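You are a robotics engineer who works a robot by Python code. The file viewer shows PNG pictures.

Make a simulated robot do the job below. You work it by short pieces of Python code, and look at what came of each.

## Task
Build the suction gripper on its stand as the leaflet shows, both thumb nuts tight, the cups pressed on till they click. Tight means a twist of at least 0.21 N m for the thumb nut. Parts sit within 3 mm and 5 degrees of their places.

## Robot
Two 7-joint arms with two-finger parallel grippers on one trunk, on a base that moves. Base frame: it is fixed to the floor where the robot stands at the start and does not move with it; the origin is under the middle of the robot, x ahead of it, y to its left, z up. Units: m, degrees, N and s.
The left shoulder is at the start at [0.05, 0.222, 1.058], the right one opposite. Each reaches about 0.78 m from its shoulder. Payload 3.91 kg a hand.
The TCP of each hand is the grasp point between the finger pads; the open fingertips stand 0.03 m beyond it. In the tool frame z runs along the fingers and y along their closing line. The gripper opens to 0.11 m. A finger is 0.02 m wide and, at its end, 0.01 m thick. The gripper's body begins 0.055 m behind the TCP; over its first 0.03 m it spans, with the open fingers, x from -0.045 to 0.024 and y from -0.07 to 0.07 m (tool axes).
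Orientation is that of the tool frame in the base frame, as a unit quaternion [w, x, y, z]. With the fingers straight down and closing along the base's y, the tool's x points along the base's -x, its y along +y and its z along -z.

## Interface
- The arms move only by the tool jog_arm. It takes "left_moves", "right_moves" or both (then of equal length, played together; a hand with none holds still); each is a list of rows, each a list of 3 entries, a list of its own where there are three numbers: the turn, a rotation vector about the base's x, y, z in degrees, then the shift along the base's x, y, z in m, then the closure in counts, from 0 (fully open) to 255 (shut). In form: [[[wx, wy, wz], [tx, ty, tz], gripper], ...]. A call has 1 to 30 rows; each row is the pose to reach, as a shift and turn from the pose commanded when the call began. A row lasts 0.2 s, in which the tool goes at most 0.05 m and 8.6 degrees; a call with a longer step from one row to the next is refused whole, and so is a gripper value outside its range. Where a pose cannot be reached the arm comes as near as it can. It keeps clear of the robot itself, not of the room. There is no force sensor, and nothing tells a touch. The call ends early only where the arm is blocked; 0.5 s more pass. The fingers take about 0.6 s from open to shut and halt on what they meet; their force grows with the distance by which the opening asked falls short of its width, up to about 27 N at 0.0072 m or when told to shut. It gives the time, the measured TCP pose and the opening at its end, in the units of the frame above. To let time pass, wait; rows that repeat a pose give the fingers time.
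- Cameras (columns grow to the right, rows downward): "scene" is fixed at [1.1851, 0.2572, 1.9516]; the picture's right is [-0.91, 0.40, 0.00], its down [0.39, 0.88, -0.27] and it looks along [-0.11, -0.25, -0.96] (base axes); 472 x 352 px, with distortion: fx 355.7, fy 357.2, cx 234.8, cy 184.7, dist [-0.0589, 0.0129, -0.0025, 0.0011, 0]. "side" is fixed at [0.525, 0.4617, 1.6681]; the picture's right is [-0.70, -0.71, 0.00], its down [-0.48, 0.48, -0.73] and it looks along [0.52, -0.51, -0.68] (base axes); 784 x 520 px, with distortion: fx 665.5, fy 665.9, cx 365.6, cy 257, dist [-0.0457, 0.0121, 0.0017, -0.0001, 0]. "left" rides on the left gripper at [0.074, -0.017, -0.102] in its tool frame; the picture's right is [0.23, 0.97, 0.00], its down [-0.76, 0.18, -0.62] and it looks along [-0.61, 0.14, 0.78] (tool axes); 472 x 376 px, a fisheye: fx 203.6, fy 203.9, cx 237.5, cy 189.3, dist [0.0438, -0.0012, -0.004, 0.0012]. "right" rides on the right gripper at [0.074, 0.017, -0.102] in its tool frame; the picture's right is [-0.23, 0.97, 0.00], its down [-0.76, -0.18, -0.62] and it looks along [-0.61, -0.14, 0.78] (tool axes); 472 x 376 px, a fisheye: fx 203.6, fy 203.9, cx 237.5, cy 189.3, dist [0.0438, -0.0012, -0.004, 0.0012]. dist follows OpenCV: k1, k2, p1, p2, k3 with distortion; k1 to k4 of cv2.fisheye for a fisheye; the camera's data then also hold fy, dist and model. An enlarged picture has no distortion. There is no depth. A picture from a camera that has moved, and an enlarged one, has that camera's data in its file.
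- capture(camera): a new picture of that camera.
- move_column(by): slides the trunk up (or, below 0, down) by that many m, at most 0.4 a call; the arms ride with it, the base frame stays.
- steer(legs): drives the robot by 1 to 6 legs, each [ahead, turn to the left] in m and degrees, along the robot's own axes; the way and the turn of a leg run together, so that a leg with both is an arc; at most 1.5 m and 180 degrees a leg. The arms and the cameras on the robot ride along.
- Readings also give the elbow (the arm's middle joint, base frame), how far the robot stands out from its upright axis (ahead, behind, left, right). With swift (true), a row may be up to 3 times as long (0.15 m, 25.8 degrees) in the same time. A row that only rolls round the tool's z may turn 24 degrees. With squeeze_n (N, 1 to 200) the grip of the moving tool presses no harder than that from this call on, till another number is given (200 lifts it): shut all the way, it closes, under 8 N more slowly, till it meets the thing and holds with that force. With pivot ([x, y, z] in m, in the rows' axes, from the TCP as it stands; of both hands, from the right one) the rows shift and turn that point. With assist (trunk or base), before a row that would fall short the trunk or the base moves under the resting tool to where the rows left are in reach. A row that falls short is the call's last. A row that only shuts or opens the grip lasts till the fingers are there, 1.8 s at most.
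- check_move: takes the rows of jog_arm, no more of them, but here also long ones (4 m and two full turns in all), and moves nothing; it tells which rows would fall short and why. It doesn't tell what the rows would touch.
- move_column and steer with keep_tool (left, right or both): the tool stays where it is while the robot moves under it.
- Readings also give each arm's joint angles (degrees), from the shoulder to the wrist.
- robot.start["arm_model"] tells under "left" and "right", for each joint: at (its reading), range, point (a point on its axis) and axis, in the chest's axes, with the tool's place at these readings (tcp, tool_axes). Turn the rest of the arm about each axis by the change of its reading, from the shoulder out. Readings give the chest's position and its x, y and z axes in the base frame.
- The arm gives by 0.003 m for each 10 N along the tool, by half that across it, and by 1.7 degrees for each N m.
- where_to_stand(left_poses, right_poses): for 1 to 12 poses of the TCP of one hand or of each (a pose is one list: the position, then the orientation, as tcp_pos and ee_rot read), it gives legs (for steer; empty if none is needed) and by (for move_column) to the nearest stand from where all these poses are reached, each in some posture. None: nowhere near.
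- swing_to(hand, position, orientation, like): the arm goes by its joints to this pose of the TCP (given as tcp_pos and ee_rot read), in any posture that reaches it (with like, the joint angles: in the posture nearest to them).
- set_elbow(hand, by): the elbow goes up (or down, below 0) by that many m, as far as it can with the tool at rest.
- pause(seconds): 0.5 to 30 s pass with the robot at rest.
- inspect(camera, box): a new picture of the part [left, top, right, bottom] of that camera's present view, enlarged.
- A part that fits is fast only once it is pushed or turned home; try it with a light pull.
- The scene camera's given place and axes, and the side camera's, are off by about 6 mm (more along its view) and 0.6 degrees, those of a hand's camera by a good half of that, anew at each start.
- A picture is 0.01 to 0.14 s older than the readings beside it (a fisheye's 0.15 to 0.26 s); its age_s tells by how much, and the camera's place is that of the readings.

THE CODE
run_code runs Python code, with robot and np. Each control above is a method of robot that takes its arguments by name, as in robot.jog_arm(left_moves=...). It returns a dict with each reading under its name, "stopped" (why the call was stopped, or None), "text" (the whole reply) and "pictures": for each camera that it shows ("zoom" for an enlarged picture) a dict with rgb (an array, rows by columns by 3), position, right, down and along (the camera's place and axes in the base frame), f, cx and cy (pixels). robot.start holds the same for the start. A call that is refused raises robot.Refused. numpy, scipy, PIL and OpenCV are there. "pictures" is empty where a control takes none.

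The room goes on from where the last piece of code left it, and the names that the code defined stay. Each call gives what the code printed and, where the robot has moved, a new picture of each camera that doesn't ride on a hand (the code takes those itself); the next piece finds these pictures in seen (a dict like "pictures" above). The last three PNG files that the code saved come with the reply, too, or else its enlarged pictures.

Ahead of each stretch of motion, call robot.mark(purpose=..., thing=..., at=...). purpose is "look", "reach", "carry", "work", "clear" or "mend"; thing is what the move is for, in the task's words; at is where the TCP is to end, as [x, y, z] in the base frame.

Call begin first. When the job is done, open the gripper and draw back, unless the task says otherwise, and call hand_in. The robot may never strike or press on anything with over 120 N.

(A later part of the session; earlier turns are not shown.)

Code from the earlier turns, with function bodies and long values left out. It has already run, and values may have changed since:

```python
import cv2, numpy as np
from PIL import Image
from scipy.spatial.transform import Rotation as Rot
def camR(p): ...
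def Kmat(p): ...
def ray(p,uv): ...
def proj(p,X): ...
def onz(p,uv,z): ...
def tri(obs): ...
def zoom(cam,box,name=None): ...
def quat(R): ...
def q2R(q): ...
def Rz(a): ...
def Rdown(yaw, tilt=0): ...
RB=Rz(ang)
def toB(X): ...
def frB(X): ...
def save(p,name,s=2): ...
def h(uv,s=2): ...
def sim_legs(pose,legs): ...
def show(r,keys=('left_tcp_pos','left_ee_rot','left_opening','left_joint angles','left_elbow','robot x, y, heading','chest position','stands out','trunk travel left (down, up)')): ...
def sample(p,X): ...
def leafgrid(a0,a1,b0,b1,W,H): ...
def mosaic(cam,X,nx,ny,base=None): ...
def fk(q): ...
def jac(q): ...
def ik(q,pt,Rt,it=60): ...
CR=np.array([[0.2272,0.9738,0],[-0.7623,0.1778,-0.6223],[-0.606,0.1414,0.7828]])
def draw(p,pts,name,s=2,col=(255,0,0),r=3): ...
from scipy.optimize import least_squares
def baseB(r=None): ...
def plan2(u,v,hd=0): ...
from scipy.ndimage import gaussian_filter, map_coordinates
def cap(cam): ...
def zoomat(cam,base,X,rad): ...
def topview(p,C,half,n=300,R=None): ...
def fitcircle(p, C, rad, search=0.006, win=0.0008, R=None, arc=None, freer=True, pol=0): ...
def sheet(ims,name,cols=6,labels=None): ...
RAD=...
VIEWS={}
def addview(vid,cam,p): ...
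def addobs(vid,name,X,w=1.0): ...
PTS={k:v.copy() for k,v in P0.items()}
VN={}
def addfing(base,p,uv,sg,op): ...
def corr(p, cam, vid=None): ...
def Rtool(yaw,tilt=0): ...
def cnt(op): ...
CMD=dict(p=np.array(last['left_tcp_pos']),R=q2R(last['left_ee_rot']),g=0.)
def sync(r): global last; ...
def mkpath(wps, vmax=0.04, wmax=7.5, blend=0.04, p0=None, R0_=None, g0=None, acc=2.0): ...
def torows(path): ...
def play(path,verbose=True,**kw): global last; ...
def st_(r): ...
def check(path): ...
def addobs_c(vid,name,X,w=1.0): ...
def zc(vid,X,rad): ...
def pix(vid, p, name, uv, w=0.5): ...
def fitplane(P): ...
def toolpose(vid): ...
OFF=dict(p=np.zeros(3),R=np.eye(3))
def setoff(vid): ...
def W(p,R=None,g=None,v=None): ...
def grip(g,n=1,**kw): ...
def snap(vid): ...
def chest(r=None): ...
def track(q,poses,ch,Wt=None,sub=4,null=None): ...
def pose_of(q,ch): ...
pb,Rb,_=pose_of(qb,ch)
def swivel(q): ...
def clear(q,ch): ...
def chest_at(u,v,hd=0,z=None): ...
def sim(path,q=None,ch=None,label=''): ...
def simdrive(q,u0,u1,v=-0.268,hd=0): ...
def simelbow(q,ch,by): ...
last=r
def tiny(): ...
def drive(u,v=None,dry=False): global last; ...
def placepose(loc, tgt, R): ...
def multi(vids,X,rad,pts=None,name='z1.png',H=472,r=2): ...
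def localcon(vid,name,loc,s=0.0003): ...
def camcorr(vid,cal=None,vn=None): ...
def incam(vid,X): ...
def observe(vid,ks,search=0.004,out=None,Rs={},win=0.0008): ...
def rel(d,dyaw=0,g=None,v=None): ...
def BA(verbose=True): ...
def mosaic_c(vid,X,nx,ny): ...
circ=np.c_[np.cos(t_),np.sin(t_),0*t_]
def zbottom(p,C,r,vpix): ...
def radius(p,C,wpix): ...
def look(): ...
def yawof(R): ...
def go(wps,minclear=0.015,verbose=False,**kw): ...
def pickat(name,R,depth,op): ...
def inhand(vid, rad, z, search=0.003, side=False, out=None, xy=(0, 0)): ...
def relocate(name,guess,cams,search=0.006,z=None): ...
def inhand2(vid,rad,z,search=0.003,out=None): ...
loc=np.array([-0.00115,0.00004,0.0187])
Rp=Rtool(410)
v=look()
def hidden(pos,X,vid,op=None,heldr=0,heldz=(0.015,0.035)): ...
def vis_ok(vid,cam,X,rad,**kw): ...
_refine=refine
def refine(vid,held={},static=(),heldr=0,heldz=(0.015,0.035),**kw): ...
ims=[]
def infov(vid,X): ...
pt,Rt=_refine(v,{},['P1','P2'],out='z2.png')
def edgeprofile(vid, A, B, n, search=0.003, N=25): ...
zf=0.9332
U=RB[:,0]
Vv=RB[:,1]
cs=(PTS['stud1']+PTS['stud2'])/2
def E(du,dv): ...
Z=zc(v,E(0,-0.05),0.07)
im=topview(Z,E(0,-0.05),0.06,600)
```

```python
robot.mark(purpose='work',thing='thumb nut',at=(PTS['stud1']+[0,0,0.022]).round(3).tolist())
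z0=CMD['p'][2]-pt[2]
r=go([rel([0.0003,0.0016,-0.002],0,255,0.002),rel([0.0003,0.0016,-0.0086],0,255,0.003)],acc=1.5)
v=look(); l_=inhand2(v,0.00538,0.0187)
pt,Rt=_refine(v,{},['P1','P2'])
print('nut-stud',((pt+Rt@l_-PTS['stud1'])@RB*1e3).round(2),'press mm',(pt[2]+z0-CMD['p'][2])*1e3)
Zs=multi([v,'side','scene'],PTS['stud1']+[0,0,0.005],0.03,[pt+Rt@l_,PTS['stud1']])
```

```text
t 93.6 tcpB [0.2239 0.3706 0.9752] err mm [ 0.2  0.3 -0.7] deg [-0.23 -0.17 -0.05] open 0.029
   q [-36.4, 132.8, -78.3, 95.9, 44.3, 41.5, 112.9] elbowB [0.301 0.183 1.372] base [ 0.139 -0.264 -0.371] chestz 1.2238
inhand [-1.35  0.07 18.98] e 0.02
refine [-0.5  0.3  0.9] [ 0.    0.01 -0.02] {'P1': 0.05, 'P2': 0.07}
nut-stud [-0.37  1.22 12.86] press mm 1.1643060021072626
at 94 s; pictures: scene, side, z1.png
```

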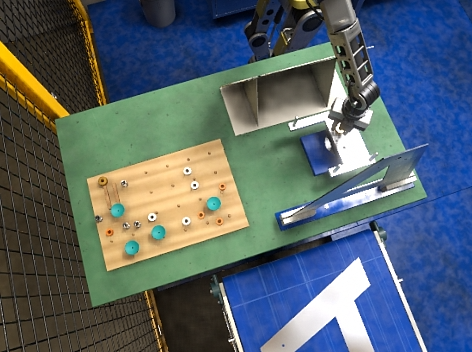

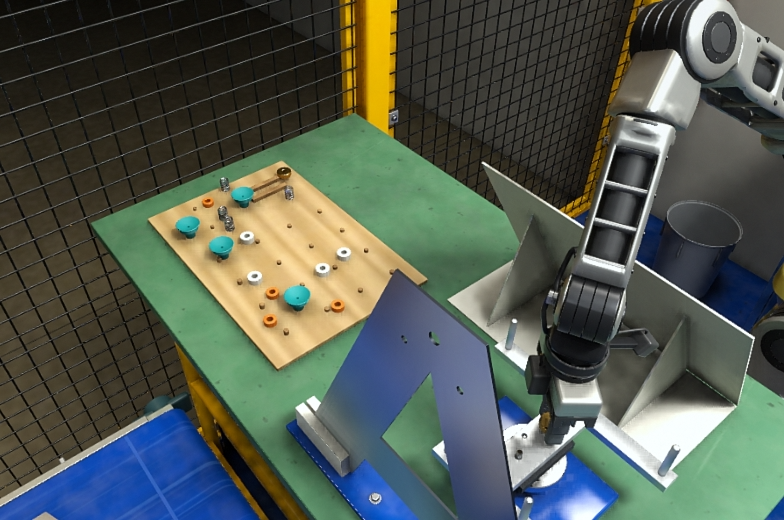

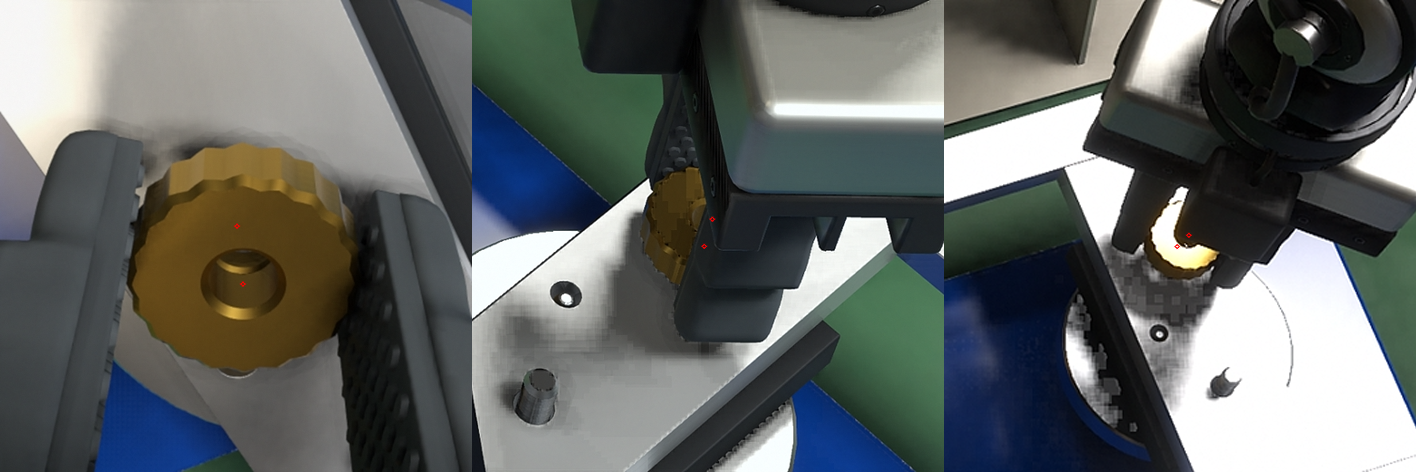

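```python
def spin(total,dz=0,g=None,step=20,piv=None,dxy=(0,0),verbose=True,**kw):
    global last
    g=CMD['g'] if g is None else g; n=int(np.ceil(abs(total)/step))+1
    w=np.ones(n); w[0]=w[-1]=0.5; f=np.cumsum(w)/w.sum(); rows=[]
    piv=np.zeros(3) if piv is None else np.array([piv[0],piv[1],0]); sh=RB@np.array([dxy[0],dxy[1],dz])
    for a in f: rows.append([[0,0,round(float(total*a),3)],(piv-Rz(total*a)@piv+sh*a).round(5).tolist(),int(round(g))])
    r=robot.jog_arm(left_moves=rows,**kw); last=r
    extra=[l for l in r['text'].split('\n') if l.split(':')[0] not in r]
    if r['stopped'] or extra: print('!!',r['stopped'],extra)
    CMD.update(p=CMD['p']+np.array(rows[-1][1]),R=Rz(total)@CMD['R'],g=g)
    if verbose: st_(r)
    return r
pth=[(CMD['p'],Rz(-a)@CMD['R']) for a in np.arange(8,321,8)]
for n_ in (30,36,40): sim(pth[:n_],label=str(n_*8))
r=spin(-240,dz=-0.0012,step=8.4,piv=Rt@np.array([-0.0012,0,0]))
v=look(); l_=inhand2(v,0.00538,0.0187)
pt,Rt=refine(v,dict(nut=(l_,0.00538,['side','scene'])),static=['stud2','P1','P2','P3','P4'],heldr=0.016,out='z2.png')
print('nut-stud',((pt+Rt@l_-PTS['stud1'])@RB*1e3).round(2),'press mm',(pt[2]+z0-CMD['p'][2])*1e3)
Zs=multi([v,'side','scene'],PTS['stud1']+[0,0,0.005],0.03,[pt+Rt@l_,PTS['stud1']])
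```

```text
240 q [ -2. 129. -83.  96.  -5.  33. -91.] sw 3 elb [0.199 0.198 1.396] minlim J2 14 leaf 0.063 A 0.090 umax 0.359 err 0.0001
288 q [   5.  129.  -84.   96.  -16.   34. -131.] sw 9 elb [0.177 0.199 1.394] minlim J2 14 leaf 0.063 A 0.090 umax 0.359 err 0.0001
320 q [   9.  128.  -85.   96.  -23.   35. -158.] sw 13 elb [0.163 0.2   1.391] minlim J2 14 leaf 0.058 A 0.090 umax 0.359 err 0.0001
t 99.8 tcpB [0.2249 0.37   0.9753] err mm [-0.8 -1.   0.6] deg [-0.05 -0.11  0.05] open 0.0286
   q [21.4, 127.1, -87.9, 95.5, -38.4, 39.0, -66.7] elbowB [0.13  0.203 1.38 ] base [ 0.139 -0.264 -0.371] chestz 1.2242
inhand [-1.5   0.07 18.88] e 0.00
refine [-1.8  1.6 -0.8] [ 0.03 -0.07  0.08] {'stud2': 0.96, 'P3': 0.83}
nut-stud [-2.82  0.36  8.84] press mm -1.7549512869614592
at 100 s; pictures: scene, side, z2.png, z1.png
```

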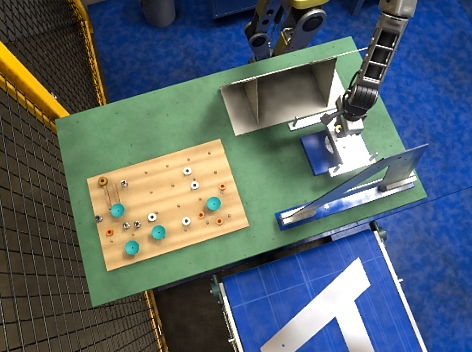

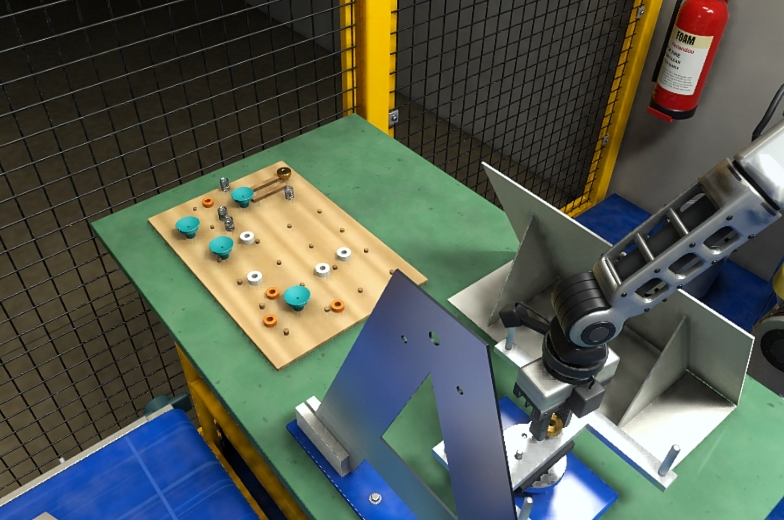

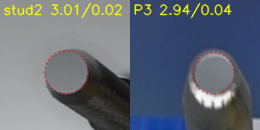

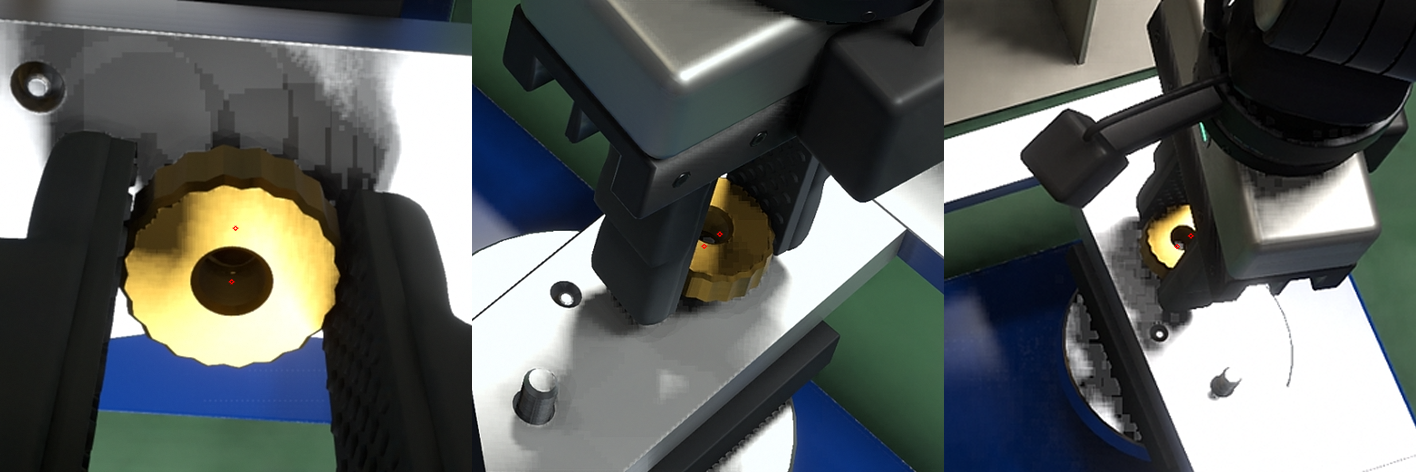

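```python
def checkstatic(v,ks,cams=('side','scene')):
    for k in ks:
        o=[]
        for c in cams:
            if vis_ok(v,c,PTS[k],0.003) and not(c=='side' and k=='P3'):
                C,r_,e,vis=fitcircle(zc(c,PTS[k],0.015),PTS[k],RAD[k],search=0.002,win=0.0005); o.append('%s %s r%.2f'%(c,((C-PTS[k])@RB*1e3).round(2)[:2],r_*1e3))
        print(k,o)
checkstatic(v,['stud2','P1','P2','P3','P4'])
v=look(); print(toB(toolpose(v)[0]))
pt,Rt=refine(v,{},static=['stud2','P3'],heldr=0.016)
ims=[]
for c in('side','scene'):
    X=PTS['stud1']+[0,0,0.012]; im=topview(zc(c,X,0.03),X,0.02,400); cv2.circle(im,(200,200),150,(255,0,0),1,cv2.LINE_AA); cv2.circle(im,(200,200),54,(255,0,0),1,cv2.LINE_AA); ims.append(im)
Image.fromarray(np.hstack(ims)).save('z1.png')
```

```text
stud2 ['side [-0.  0.] r2.96', 'scene [-0.16  0.09] r3.02']
P1 ['scene [-0.06  0.08] r3.11']
P2 ['side [0.   0.08] r3.31']
P3 ['scene [ 0.05 -0.07] r3.28']
P4 ['side [ 0.01 -0.03] r3.27', 'scene [ 0.19 -0.04] r3.18']
[0.2239 0.3697 0.9745]
refine [-1.8  1.6 -0.8] [ 0.03 -0.07  0.08] {'stud2': 0.96, 'P3': 0.83}
at 100 s; pictures: z1.png
```

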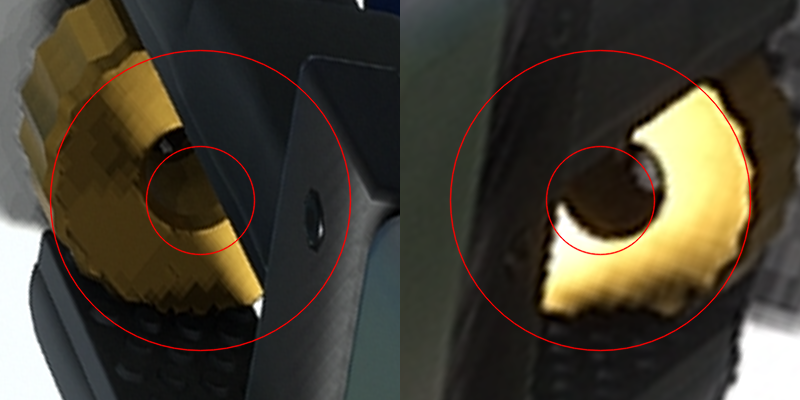

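```python
def nutheight(stud,guess,cams=('side','scene'),out='z1.png'):
    ims=[];hs=[]; vid=look()
    for c in cams:
        X=PTS[stud]+[0,0,guess]; z=zc(c,X,0.02); th=np.arange(0,360,6.); pts=X+0.0056*(np.cos(np.radians(th))[:,None]*U+np.sin(np.radians(th))[:,None]*Vv)
        hid=hidden(z['position'],pts,vid); 
        C,r_,e,vis=fitcircle(z,X,0.00538,search=0.002,freer=False)
        d=C-z['position']; t=((PTS[stud]-z['position'])[:2]@d[:2])/(d[:2]@d[:2]); Xn=z['position']+t*d
        print('  %s hidden %.2f h %.2f lat %.2f e %.2f'%(c,hid.mean(),(Xn[2]-PTS[stud][2])*1e3,np.linalg.norm((Xn-PTS[stud])[:2])*1e3,e*1e3)); ims.append(vis)
        if hid.mean()<0.45: hs.append(Xn[2]-PTS[stud][2])
    sheet(ims,out,len(ims)); return (np.mean(hs) if hs else None),vid
r=spin(-90,dz=-0.0003,step=15,piv=CMD['R']@np.array([-0.0012,0,0]),swift=True)
hn,v=nutheight('stud1',0.009,out='z1.png')
r=grip(cnt(0.037),verbose=False)
dxy=((CMD['R']@np.array([-0.0012,0,0]))@RB)[:2]
go([rel([dxy[0],dxy[1],0],8,cnt(0.037))],acc=0.5) if False else None
r=spin(360,dxy=dxy,step=22,swift=True)
hn,v=nutheight('stud1',0.009,out='z2.png'); l_=inhand2(v,0.00538,0.0187)
r=grip(255,verbose=False)
r=spin(-360,dz=-0.00125,step=20,swift=True)
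hn,v=nutheight('stud1',0.008,out='z3.png'); l_=inhand2(v,0.00538,0.0187)
```

```text
t 101.6 tcpB [0.2237 0.3697 0.9728] err mm [-0.6 -0.4 -1.6] deg [-0.31  0.27  0.05] open 0.0286
   q [41.7, 127.3, -92.8, 95.9, -58.7, 48.3, -144.2] elbowB [0.078 0.204 1.348] base [ 0.139 -0.264 -0.371] chestz 1.2242
  side hidden 0.10 h 7.80 lat 0.07 e 0.02
  scene hidden 0.43 h 8.03 lat 0.16 e 0.08
t 106.1 tcpB [0.2245 0.3723 0.9753] err mm [0.  1.1 0.9] deg [-0.24  0.02  0.05] open 0.0367
   q [-44.1, 133.4, -77.2, 95.2, 52.2, 45.2, 138.4] elbowB [0.323 0.184 1.358] base [ 0.139 -0.264 -0.371] chestz 1.2239
  side hidden 0.00 h 7.83 lat 0.07 e 0.02
  scene hidden 0.52 h 7.99 lat 0.07 e 0.10
inhand [ 2.49 -0.13 19.87] e 0.00
t 111.1 tcpB [0.2248 0.3724 0.9728] err mm [ 0.3  1.2 -0.3] deg [-0.07  0.18 -0.11] open 0.0287
   q [42.0, 127.1, -92.8, 95.3, -58.8, 48.6, -144.5] elbowB [0.077 0.202 1.345] base [ 0.139 -0.264 -0.371] chestz 1.2239
  side hidden 0.33 h 6.56 lat 0.10 e 0.02
  scene hidden 0.67 h 6.58 lat 0.03 e 0.06
inhand [ 1.76  0.04 19.81] e 0.02
at 111 s; pictures: scene, side, z1.png, z2.png, z3.png
```

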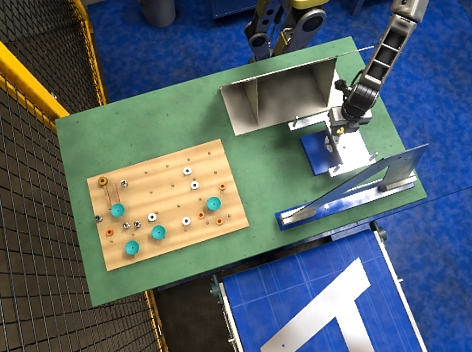

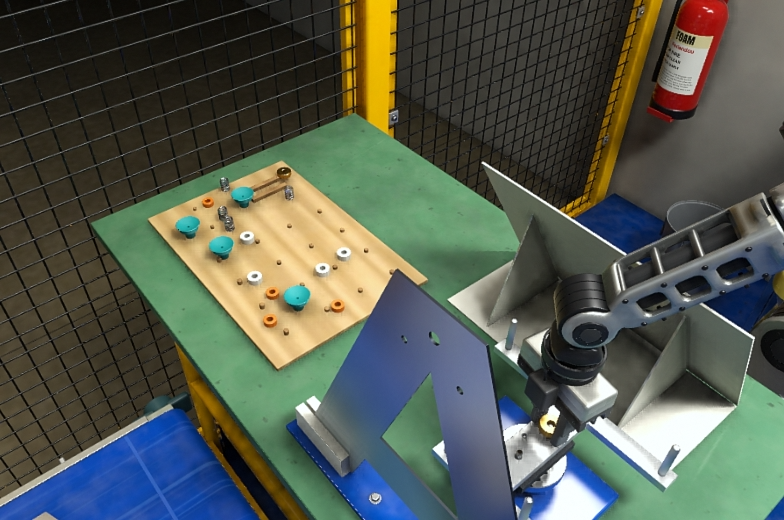

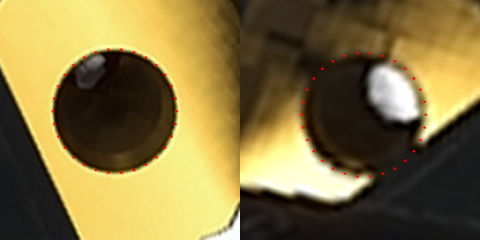

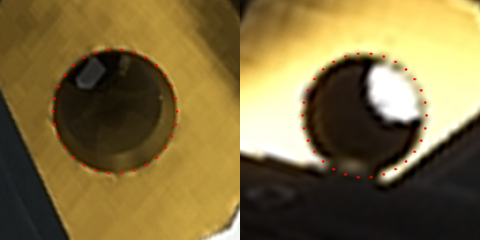

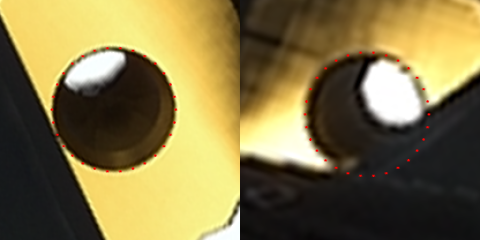

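```python
def nuth(stud,guess):
    vid=look(); X=PTS[stud]+[0,0,guess]; z=zc('side',X,0.02)
    C,r_,e,vis=fitcircle(z,X,0.00538,search=0.0015,freer=False)
    d=C-z['position']; t=((PTS[stud]-z['position'])[:2]@d[:2])/(d[:2]@d[:2]); Xn=z['position']+t*d
    print('  h %.2f lat %.2f e %.2f'%((Xn[2]-PTS[stud][2])*1e3,np.linalg.norm((Xn-PTS[stud])[:2])*1e3,e*1e3),end=' ')
    return Xn[2]-PTS[stud][2],vid,vis
def stroke(stud,hn,l_,turn=360):
    grip(cnt(0.037),verbose=False)
    d=(CMD['R']@np.array([l_[0],0,0]))@RB
    spin(turn,dxy=d[:2]*0.8,dz=float(np.clip(0.0190-l_[2],-0.001,0.001))*0.5,step=23,swift=True,verbose=False)
    grip(255,verbose=False)
    r=spin(-turn,dz=-0.00125*turn/360,step=20,swift=True,verbose=False)
    h2,vid,vis=nuth(stud,hn-0.00125*turn/360); l2=inhand2(vid,0.00538,0.019)
    Rm=q2R(r['left_ee_rot']); print('   open',r['left_opening'],'yaw lag %.2f'%np.degrees(Rot.from_matrix(Rm@CMD['R'].T).as_rotvec()[2]),'cam %.2f'%np.degrees(Rot.from_matrix(toolpose(vid)[1]@CMD['R'].T).as_rotvec()[2]),'J7',r['left_joint angles'][6])
    return h2,l2,vid,vis
hn=0.00656; ims=[]
for i in range(3):
    h2,l_,v,vis=stroke('stud1',hn,l_); ims.append(vis)
    done=hn-h2<0.0010; hn=h2
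    if done: break
sheet(ims,'z1.png',len(ims))
```

```text
h 5.43 lat 0.05 e 0.02 inhand [ 0.22  0.02 19.97] e 0.03
   open 0.0284 yaw lag -0.27 cam -0.21 J7 -143.7
  h 4.10 lat 0.07 e 0.03 inhand [-0.38  0.01 19.19] e 0.02
   open 0.0285 yaw lag -0.52 cam -0.59 J7 -144.1
  h 3.01 lat 0.09 e 0.02 inhand [ 0.81  0.03 19.19] e 0.02
   open 0.0287 yaw lag -0.11 cam -0.21 J7 -144.0
at 139 s; pictures: scene, side, z1.png
```

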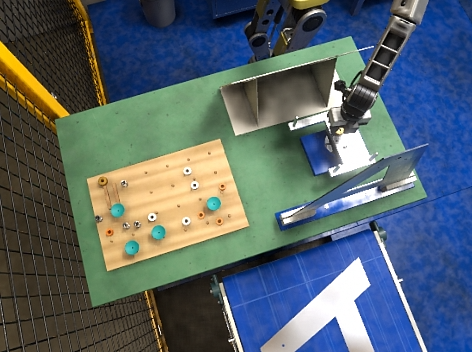

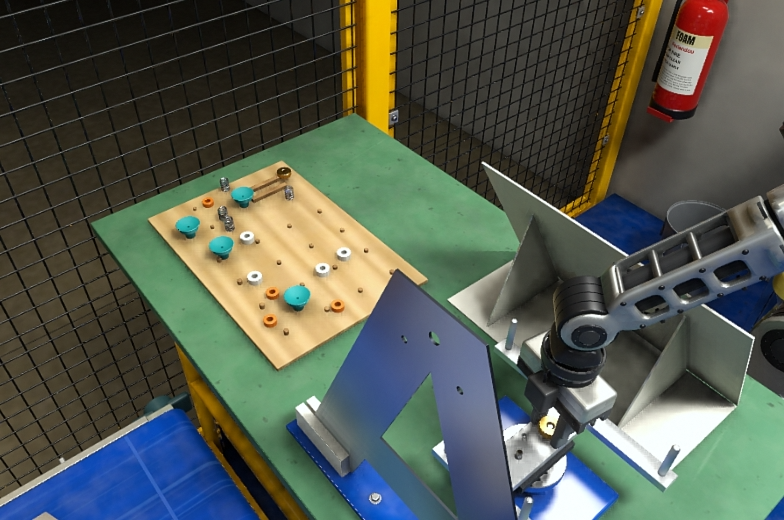

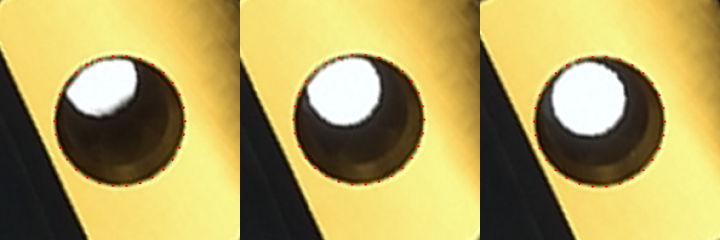

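```python
def knurl(vid,l_):
    p,R=toolpose(vid); X=p+R@l_; z=zc(vid,X,0.022); th=np.radians(np.arange(0,360,0.5)); rr=np.arange(0.0125,0.0160,0.00005)
    P=X+rr[None,:,None]*(np.cos(th)[:,None,None]*R[:,0]+np.sin(th)[:,None,None]*R[:,1]); im=sample(z,P)[0].astype(float)
    b=(im[...,0]-im[...,2])/(im.sum(-1)+30); prof=np.clip(b/np.median(b[:,:15],axis=1,keepdims=True),0,1).sum(1)
    m=np.abs(np.degrees(th)-180)<58; y=prof[m]-np.polyval(np.polyfit(th[m],prof[m],3),th[m]); out={n:(y*np.exp(-1j*n*th[m])).mean() for n in(16,18,20,22,24)}
    n=max(out,key=lambda k:abs(out[k])); return n,round(float(-np.degrees(np.angle(out[n]))/n),2),round(abs(out[n]),2),topview(z,X,0.02,300,np.c_[R[:,1],R[:,0],-R[:,2]])
def yawlag(vid): return 'lag %.2f / %.2f'%(np.degrees(Rot.from_matrix(q2R(last['left_ee_rot'])@CMD['R'].T).as_rotvec()[2]),np.degrees(Rot.from_matrix(toolpose(vid)[1]@CMD['R'].T).as_rotvec()[2]))
ims=[]
grip(cnt(0.037),verbose=False); d=(CMD['R']@np.array([l_[0],0,0]))@RB
spin(360,dxy=d[:2]*0.6,step=23,swift=True,verbose=False); grip(255,verbose=False)
v=look(); l_=inhand2(v,0.00538,0.019); k=knurl(v,l_); ims.append(k[3]); print(k[:3],yawlag(v),last['left_opening'])
spin(-180,dz=-0.0005,step=15,swift=True,verbose=False)
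v=look(); l_=inhand2(v,0.00538,0.019); k=knurl(v,l_); ims.append(k[3]); print(k[:3],yawlag(v),last['left_opening'])
sheet(ims,'z1.png',2)
```

```text
inhand [-0.41 -0.03 19.18] e 0.02
(20, -1.71, np.float64(2.42)) lag 0.05 / 0.11 0.0289
inhand [ 0.11  0.03 18.3 ] e 0.00
(20, -1.18, np.float64(2.26)) lag -0.36 / -0.34 0.0289
at 147 s; pictures: scene, side, z1.png
```

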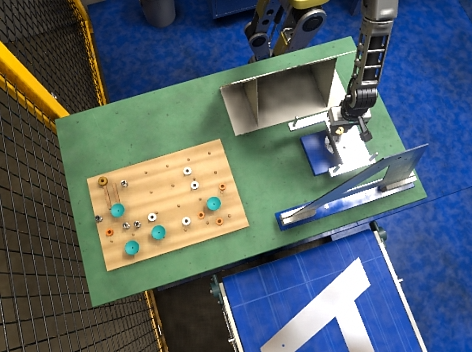

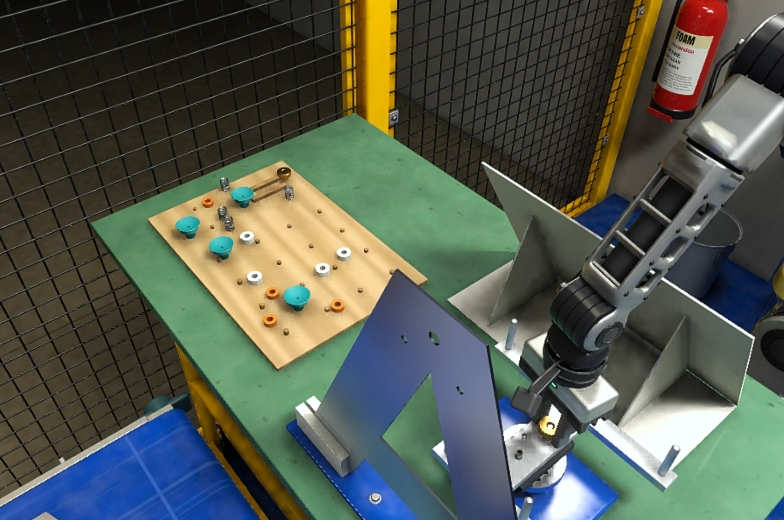

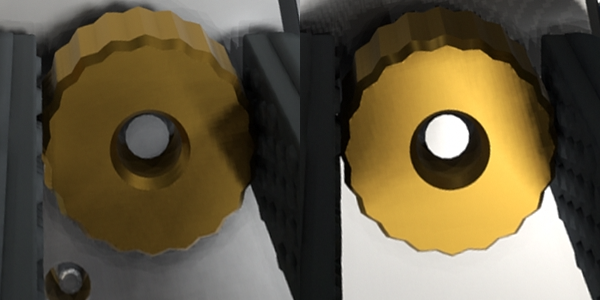

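```python
h2,v,vis=nuth('stud1',0.0024); print()
spin(-99,dz=-0.0002,step=14,swift=True,verbose=False)
h3,v,vis=nuth('stud1',0.0022); l_=inhand2(v,0.00538,0.019); k=knurl(v,l_); print(k[:3],yawlag(v),last['left_opening'])
sheet([k[3]],'z1.png',1)
```

```text
h 3.00 lat 0.09 e 0.00 
  h 3.09 lat 0.07 e 0.02 inhand [-1.76  0.09 18.93] e 0.00
(20, 8.86, np.float64(2.28)) lag 0.19 / 0.04 0.0291
at 150 s; pictures: scene, side, z1.png
```

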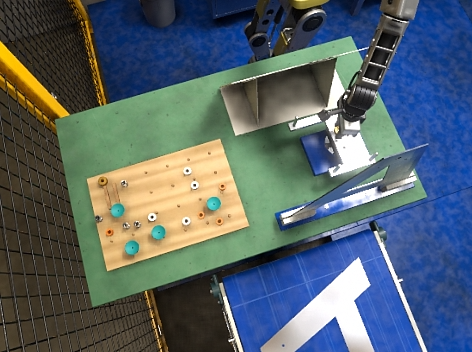

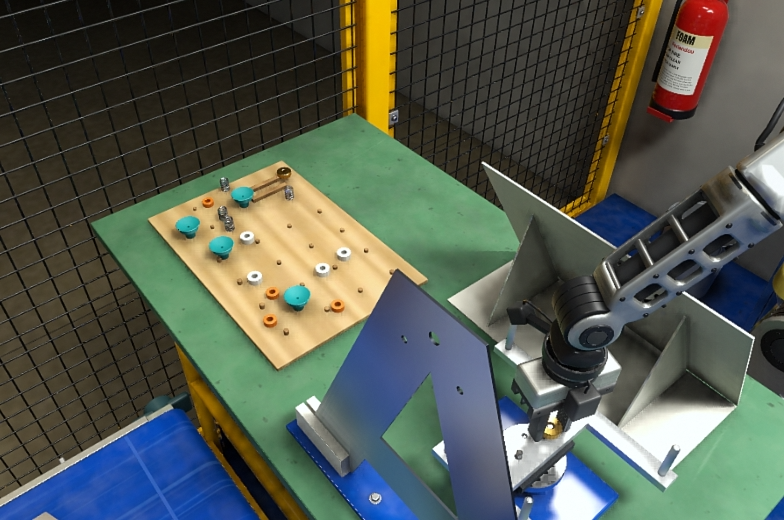

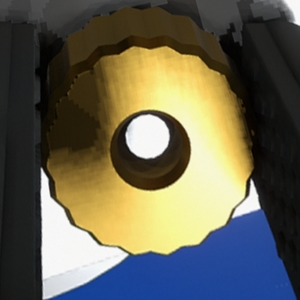

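```python
def marks(vid,stud,ks,h_=0.003):
    # static points as seen in the tool frame
    p,R=toolpose(vid); out={}
    for k in ks+['nut']:
        X=PTS[stud]+[0,0,h_] if k=='nut' else PTS[k]; rad=0.00538 if k=='nut' else RAD[k]
        z=zc(vid,X,rad+0.012); C,r_,e,vis=fitcircle(z,X,rad,search=0.003,win=0.0005)
        d=(C-z['position'])@R; out[k]=(d/np.linalg.norm(d),(z['position']-p)@R,(X-p)@R[:,2],r_,e)
    return out
def springback(m1,m2):
    A=np.array([m1[k][1]+m1[k][0]*(m1[k][2]-m1[k][1][2])/m1[k][0][2] for k in m1])[:,:2]
    B=np.array([m2[k][1]+m2[k][0]*(m1[k][2]-m2[k][1][2])/m2[k][0][2] for k in m1])[:,:2]
    a=A-A.mean(0); b=B-B.mean(0); th=np.degrees(np.arctan2((a[:,0]*b[:,1]-a[:,1]*b[:,0]).sum(),(a*b).sum()))
    print('scene turned in tool frame by %.3f deg -> %.2f N m'%(th,abs(th)/1.7),{k:((B[i]-A[i])*1e3).round(2).tolist() for i,k in enumerate(m1)},[round(m[k][3]*1e3,2) for m in(m1,m2) for k in m])
    return th
k0=k
r=grip(255,n=2,squeeze_n=200)
spin(-45,step=8,verbose=False)
v=look(); l_=inhand2(v,0.00538,0.019); k=knurl(v,l_); print(k[:3],yawlag(v),last['left_opening'],last['left_joint angles'])
print('visible',[x for x in('stud2','P1','P2','P3','P4') if vis_ok(v,v,PTS[x],0.003,heldr=0.016)])
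save(VIEWS[v]['pic'],'l.png',1.5)
```

```text
t 150.2 tcpB [0.226  0.3689 0.9676] err mm [ 1.8 -0.6 -0.1] deg [-0.05  0.01  0.08] open 0.0286
   q [24.5, 126.5, -89.2, 95.8, -42.2, 39.0, -73.0] elbowB [0.12  0.205 1.372] base [ 0.139 -0.264 -0.371] chestz 1.225
inhand [-1.4  -0.1  18.26] e 0.02
(20, 5.48, np.float64(2.36)) lag 0.20 / 0.18 0.0289 [34.9, 126.4, -91.7, 95.6, -52.7, 44.2, -111.5]
visible ['P2']
at 152 s; pictures: scene, side, l.png
```

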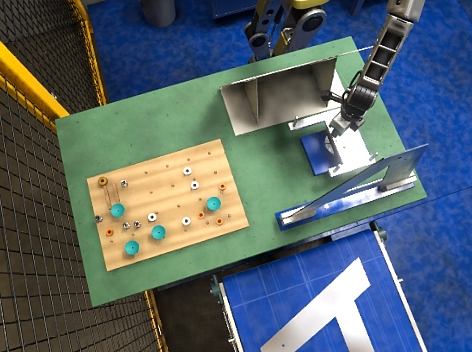

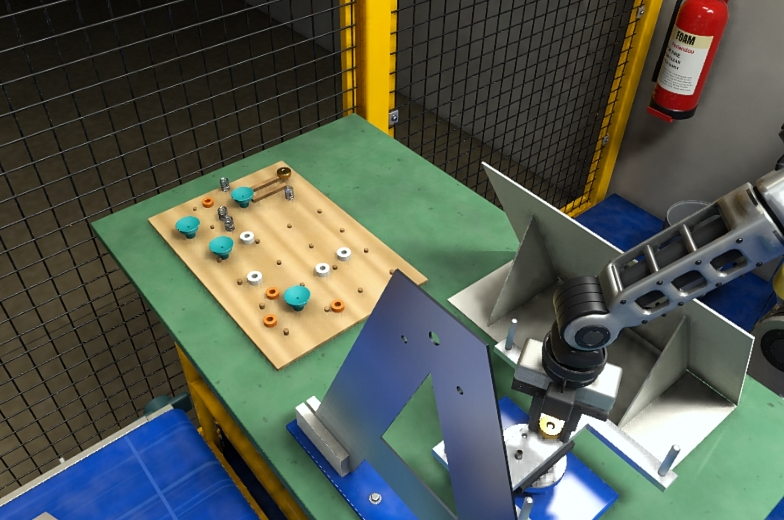

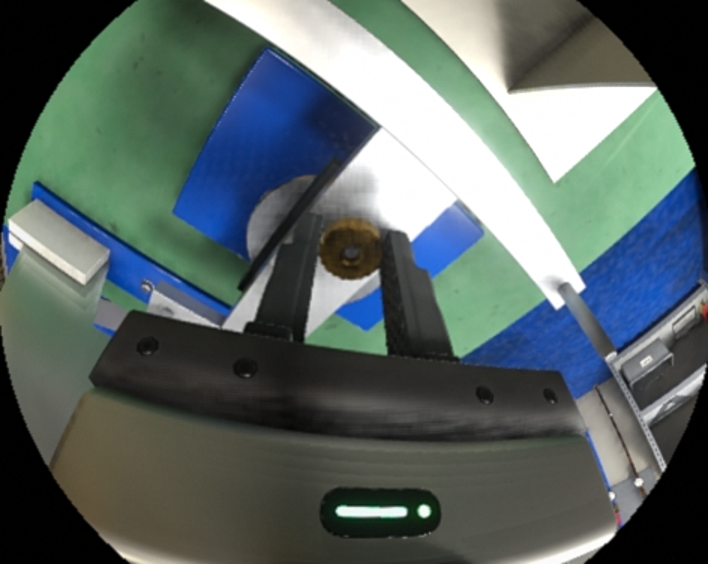

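```python
def patches(vid,spec):
    out=[]; pc=corr(VIEWS[vid]['pic'],'left',vid); p,R=toolpose(vid)
    for (u,v_),z in spec:
        zz=zoom('left',[u-20,v_-20,u+20,v_+20]); X=onz(pc,(u,v_),z); base=VIEWS[vid]['pic']
        out.append((cv2.cvtColor(zz['rgb'],cv2.COLOR_RGB2GRAY),zz['f'],camR(zz)@(camR(base).T@CR),(X-pc['position'])@R,zz['cx'],zz['cy']))
    return out
def twist(pa,pb):
    A=[];b=[]
    for (g1,f,Rz_,d,cx,cy),(g2,*_) in zip(pa,pb):
        a=cv2.GaussianBlur(g1,(0,0),2).astype(np.float32); c=cv2.GaussianBlur(g2,(0,0),2).astype(np.float32)
        pts=cv2.goodFeaturesToTrack(a[60:-60,60:-60],12,0.1,15)
        if pts is None: continue
        pts=(pts+60).astype(np.float32); q,stt,_=cv2.calcOpticalFlowPyrLK(a.astype(np.uint8),c.astype(np.uint8),pts,None,winSize=(61,61),maxLevel=3)
        L=np.linalg.norm(d)
        for p1,p2,s in zip(pts[:,0],q[:,0],stt[:,0]):
            if not s: continue
            r1=np.array([(p1[0]-cx)/f,(p1[1]-cy)/f,1])@Rz_; r2=np.array([(p2[0]-cx)/f,(p2[1]-cy)/f,1])@Rz_; r1/=np.linalg.norm(r1); r2/=np.linalg.norm(r2)
            Pm=np.eye(3)-np.outer(r1,r1); K=np.array([[0,-r1[2],r1[1]],[r1[2],0,-r1[0]],[-r1[1],r1[0],0]])
            A.append(np.c_[-Pm/L,K]); b.append(r2-r1)
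    A=np.vstack(A);b=np.concatenate(b); s=least_squares(lambda x:(A@x-b)/3e-4,np.zeros(6),loss='cauchy',x_scale=1e-3)
    print('camera moved mm',(s.x[:3]*1e3).round(2),'turned deg',np.degrees(s.x[3:]).round(3),'-> %.2f N m'%(abs(np.degrees(s.x[5]))/1.7),'n',len(b)//3,'res',np.median(np.abs(A@s.x-b)).round(5))
spec=[((179,33),0.866),((118,141),0.866),((68,168),0.87),((368,118),0.85),((341,60),0.85),((432,245),0.3),((384,190),0.933),((25,128),0.86),((455,205),0.2)]
pa=patches(v,spec)
r=grip(cnt(0.037)); v2=look(); pb=patches(v2,spec); twist(pa,pb); print(yawlag(v2))
k2=knurl(v2,inhand2(v2,0.00538,0.019)); print(k2[:3]); tiny()
```

```text
Traceback (most recent call last):
  File "code64", line 24, in <module>
    pa=patches(v,spec)
  File "code64", line 5, in patches
    zz=zoom('left',[u-20,v_-20,u+20,v_+20]); X=onz(pc,(u,v_),z); base=VIEWS[vid]['pic']
  File "code2", line 36, in zoom
    r=robot.inspect(camera=cam,box=list(map(int,box))); p=r['pictures']['zoom']
Refused: 475 is not a number from 0 to 472
at 152 s; pictures: 581_zoom.png, 582_zoom.png, 583_zoom.png
```

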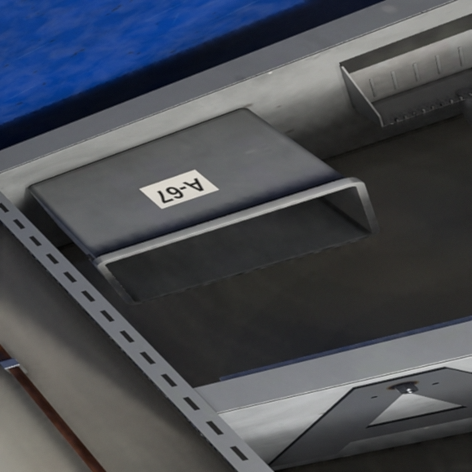

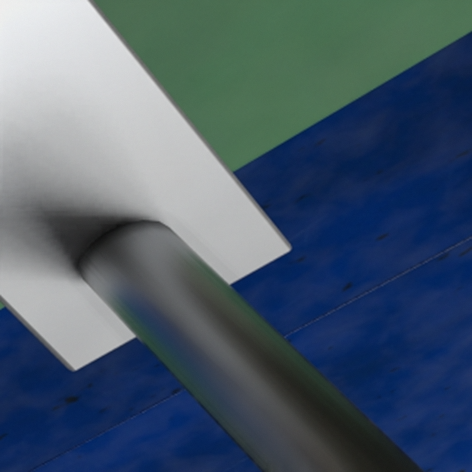

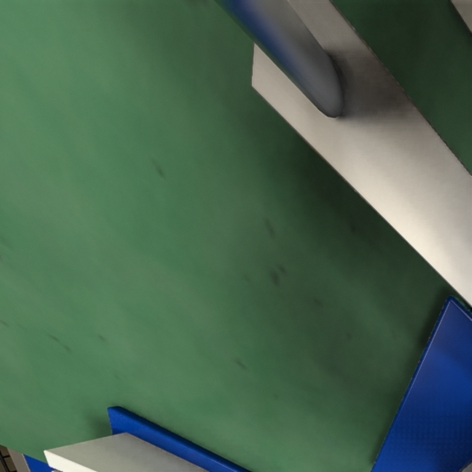

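```python
spec=[((179,33),0.866),((118,141),0.866),((68,168),0.87),((368,118),0.85),((341,60),0.85),((432,245),0.3),((384,190),0.933),((440,215),0.2)]
pa=patches(v,spec)
r=grip(cnt(0.037)); v2=look(); pb=patches(v2,spec); twist(pa,pb); print(yawlag(v2))
k2=knurl(v2,inhand2(v2,0.00538,0.019)); print(k2[:3]); tiny()
```

```text
t 152.6 tcpB [0.2253 0.3695 0.9688] err mm [1.1 0.1 1.1] deg [ 0.3  -0.06  0.1 ] open 0.0372
   q [34.7, 126.6, -91.6, 96.1, -53.0, 43.5, -111.1] elbowB [0.096 0.207 1.358] base [ 0.139 -0.264 -0.371] chestz 1.225
camera moved mm [1.75 0.81 0.43] turned deg [ 0.344 -0.405  1.116] -> 0.66 N m n 49 res 0.00016
lag 0.10 / 0.09
inhand [-2.04  1.35 18.28] e 0.02
(20, 4.46, np.float64(2.35))
at 153 s; pictures: scene, side, t.png
```

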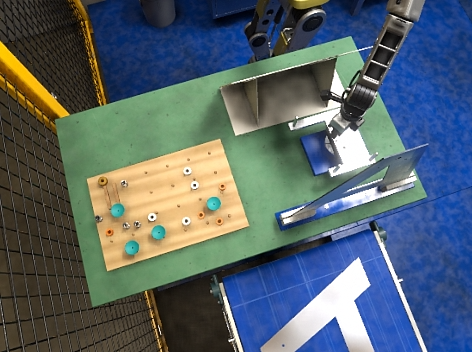

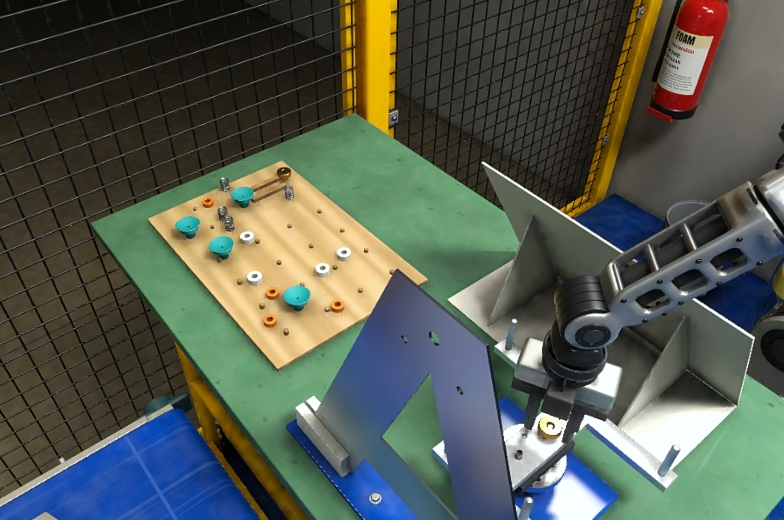

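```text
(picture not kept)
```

```python
robot.mark(purpose='clear',thing='thumb nut',at=frB([0.32,0.36,1.05]).round(3).tolist())
OFF.update(p=np.zeros(3),R=np.eye(3))
r=go([rel([0,0,0.04],0,cnt(0.040),0.02),(frB([0.32,0.36,1.05]),Rtool(185),cnt(0.040),0.035)])
h2,v,vis=nuth('stud1',0.003); print(); checkstatic(v,['stud2','P1','P2','P3','P4'])
robot.mark(purpose='reach',thing='thumb nut',at=(PTS['nutA']+[0,0,0.018]).round(3).tolist())
r=drive(0.69)
v=look(); refine(v,static=['whtA','cupA','whtC','whtD','cupC','whtB']); PTS['nutA']=relocate('nutA',PTS['nutA'],[v,'side','scene'],search=0.004)
r=go([(PTS['nutA']+[0,0,0.058],Rtool(268),cnt(0.040))],verbose=True)
v=look(); pt,Rt=refine(v,static=['nutA','cupA','whtA','whtD','orgA'],out='z2.png'); setoff(v)
Zs=multi([v,'side'],PTS['nutA'],0.035,[PTS['nutA']])
```

```text
t 155.7 tcpB [0.3212 0.3613 1.0504] err mm [1.2 1.3 0.4] deg [ 0.1   0.13 -0.15] open 0.04
   q [8.2, 132.7, -64.4, 94.4, -35.7, 49.8, -41.1] elbowB [0.17  0.187 1.41 ] base [ 0.139 -0.264 -0.371] chestz 1.225
  h 2.99 lat 0.09 e 0.02 
stud2 ['side [-0.01  0.05] r2.97', 'scene [-0.15  0.09] r3.02']
P1 []
P2 ['side [0.01 0.11] r3.32', 'scene [ 0.04 -0.07] r3.38']
P3 ['scene [-0.05 -0.14] r3.22']
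P4 ['side [ 0.03 -0.07] r3.25', 'scene [ 0.19 -0.07] r3.19']
drive 0.551 turn 0.0 clear [0.073 0.13  0.961]
t 159.0 tcpB [0.8775 0.3551 1.0498] err mm [ 0.6 -0.5 -0.9] deg [ 0.04 -0.04  0.  ] open 0.04
   q [8.2, 132.7, -64.4, 94.4, -35.7, 49.8, -41.2] elbowB [0.725 0.183 1.416] base [ 0.687 -0.272 -0.371] chestz 1.2254
refine [ 2.6  1.2 -0.9] [ 0.04 -0.07 -0.04] {'whtA': 0.16, 'cupA': 0.11, 'whtD': 0.11, 'cupC': 0.1, 'whtB': 0.17}
  h46 [0.9843 0.2783 0.8715] 5.35 0.02
  side [0.9846 0.2784 0.8715] 5.4 0.06
  scene [0.9843 0.2787 0.8715] 5.38 0.04
nutA [0.9843 0.2785 0.8717] [0.1766 0.0432 0.1336]
sim rows 14 q [-26. 121. -32.  96. -48.  35.  70.] J2 15 [0.284 0.435 1.055] err 0.0001
t 162.2 tcpB [0.986  0.278  0.9303] err mm [ 1.7 -0.5  0.6] deg [-0.09  0.24 -0.21] open 0.04
   q [-40.2, 134.3, -35.2, 95.6, -9.4, 27.1, 41.8] elbowB [0.886 0.175 1.369] base [ 0.687 -0.272 -0.371] chestz 1.225
refine [ 1.2  2.6 -0.8] [ 0.03 -0.02  0.01] {'nutA': 0.13}
off mm [-1.3 -2.   0.5] [ 0.19 -0.03  0.12]
at 162 s; pictures: scene, side, z2.png, z1.png
```

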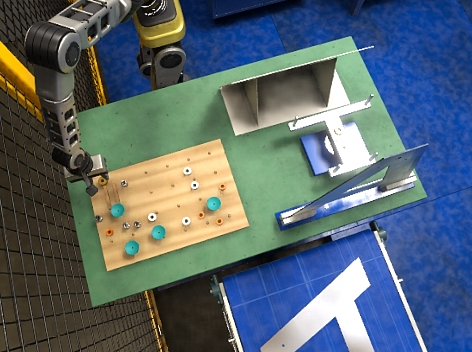

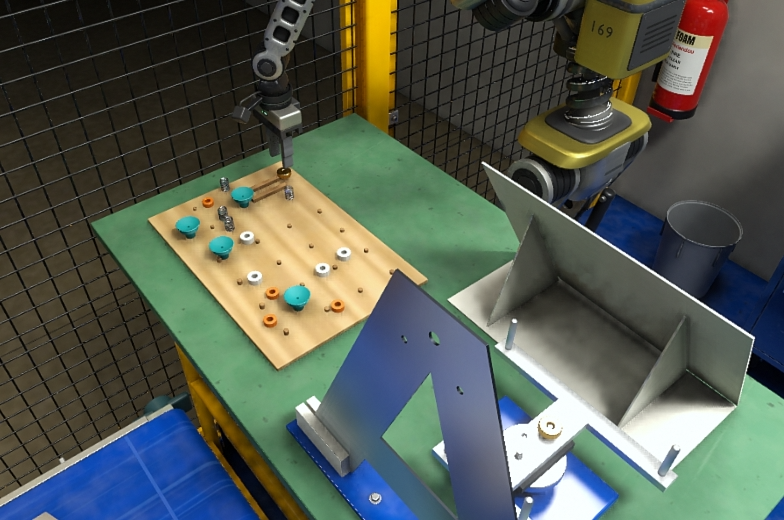

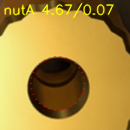

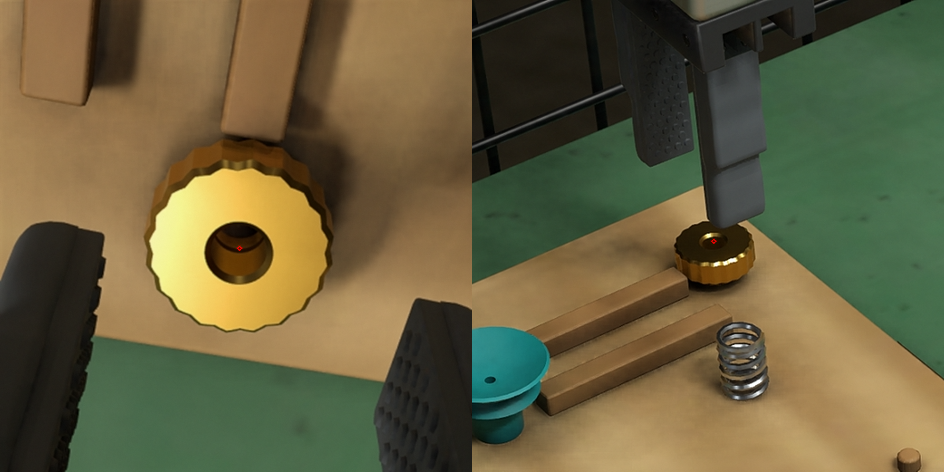

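```python
def refine(vid,held={},static=(),search=0.005,out=None,heldr=0,heldz=(0.015,0.035),quiet=False):
    VN.pop(vid,None); p0,R0_=toolpose(vid); rays=[]; ims=[];lab=[]; v=VIEWS[vid]; pos0,D0=camcorr(vid)
    for k,(loc,rad,cams) in held.items():
        X=p0+R0_@loc
        for cam in cams:
            if not vis_ok(vid,cam,X,rad): continue
            z=zc(cam,X,rad+0.012); C,r_,e,vis=fitcircle(z,X,rad,search=min(search,0.004),win=0.0006); ims.append(vis); lab.append('%s %.2f/%.2f'%(k,r_*1e3,e*1e3))
            if e<0.00012 and abs(r_/rad-1)<0.07: d=C-z['position']; rays.append(('h',k+cam,loc,z['position'],d/np.linalg.norm(d),0.00015 if cam=='side' else 0.00025))
    for k in static:
        rad=RAD.get(k,RAD.get(k[:3])); X=PTS[k]
        if not vis_ok(vid,vid,X,rad,heldr=heldr,heldz=heldz): continue
        try: z=zc(vid,X,rad+0.012); C,r_,e,vis=fitcircle(z,X,rad,search=search,win=0.0005 if rad<0.004 else 0.0008)
        except Exception: continue
        ims.append(vis); lab.append('%s %.2f/%.2f'%(k,r_*1e3,e*1e3))
        if e<0.00012 and abs(r_/rad-1)<(0.12 if rad<0.004 else 0.05): d=C-pos0; rays.append(('s',k,X,None,d/np.linalg.norm(d),(0.0001+0.0008*np.linalg.norm(d))*(2 if k[:3]=='cup' else 1)))
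    def f(x,raw=False):
        D=Rot.from_rotvec(x[3:]).as_matrix(); res=[]
        for t,k,a,o,d,s in rays:
            if t=='h': X=v['pos']+x[:3]+D@(p0+R0_@a-v['pos']); res.append(np.cross(X-o,d)/s)
            else: res.append(np.cross(a-(pos0+x[:3]),D@d)/s)
        if raw: return {r[1]:round(float(np.linalg.norm(e)*r[5]*1e3),2) for r,e in zip(rays,res)}
        return np.concatenate(res+[x/np.array([0.002,0.002,0.0009,0.002,0.002,0.002])])
    s=least_squares(f,np.zeros(6),x_scale=1e-3,loss='soft_l1',f_scale=2.5); VN[vid]=s.x; globals()['RES']=f(s.x,True)
    print('refine',(s.x[:3]@RB*1e3).round(1),np.degrees(s.x[3:]@RB).round(2),RES)
    if out and ims: sheet([cv2.resize(i,(130,130),interpolation=cv2.INTER_AREA) for i in ims],out,min(9,len(ims)),lab)
    return toolpose(vid)
pt,Rt=refine(v,static=['nutA']); setoff(v)
go([W(PTS['nutA']+[0,0,0.03-0.0128],Rtool(268),cnt(0.039),0.012)],acc=1.6)
r=grip(255,squeeze_n=14)
v=look(); loc=inhand2(v,0.00538,0.018)
robot.mark(purpose='carry',thing='thumb nut',at=(PTS['stud2']+[0,0,0.028]).round(3).tolist())
r=go([rel([0,0,0.025],0,255,0.012),(frB([0.85,0.42,1.06]),Rtool(355),255,0.03)]); assert r['left_opening']>0.025
v=look(); loc=inhand2(v,0.00538,0.018)
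r=drive(0.15); assert r['left_opening']>0.025
v=look(); loc=inhand2(v,0.00538,0.018)
pt,Rt=refine(v,dict(nut=(loc,0.00538,['side','scene'])),static=['stud2','P1','P2','P3','P4'],heldr=0.016,out='z2.png')
```

```text
refine [ 1.1  3.7 -0.3] [ 0.03 -0.01  0.01] {'nutA': 0.05}
off mm [-1.1 -3.1 -0. ] [ 0.2  -0.04  0.13]
t 163.7 tcpB [0.9842 0.2752 0.8887] err mm [ 1.1 -0.2 -0.2] deg [-0.04  0.2  -0.17] open 0.0392
   q [-48.7, 131.0, -29.5, 93.1, -9.8, 22.8, 42.6] elbowB [0.898 0.18  1.335] base [ 0.687 -0.272 -0.371] chestz 1.225
t 165.5 tcpB [0.9824 0.276  0.8878] err mm [-0.8  0.6 -1.1] deg [-0.12  0.12 -0.17] open 0.0287
   q [-48.5, 130.9, -29.7, 93.3, -9.9, 22.7, 42.4] elbowB [0.896 0.179 1.337] base [ 0.687 -0.272 -0.371] chestz 1.225
inhand [ 0.26 -0.02 16.58] e 0.00
t 169.0 tcpB [0.8497 0.4193 1.0597] err mm [-0.3 -0.7 -0.3] deg [-0.11 -0.23 -0.14] open 0.0287
   q [-28.0, 135.5, -74.7, 77.3, 20.8, 55.7, 84.8] elbowB [0.843 0.173 1.396] base [ 0.687 -0.272 -0.371] chestz 1.2262
inhand [ 0.37 -0.06 16.34] e 0.04
drive -0.537 turn 0.0 clear [0.133 0.07  0.883]
!! stopped in leg 1: the robot was blocked (the scanner: something stands in the base's way); the commanded pose is now the measured one []
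t 175.8 tcpB [0.525  0.4219 1.0599] err mm [ 0.6 -0.4 -0.5] deg [-0.02  0.09 -0.03] open 0.0287
   q [-27.9, 135.6, -74.7, 77.5, 20.7, 55.6, 84.6] elbowB [0.517 0.174 1.401] base [ 0.363 -0.268 -1.071] chestz 1.2247
inhand [ 0.25 -0.02 16.58] e 0.02
refine [-0.2  2.  -0.3] [0.01 0.01 0.01] {'nutside': 0.01}
at 176 s; pictures: scene, side, z2.png
```

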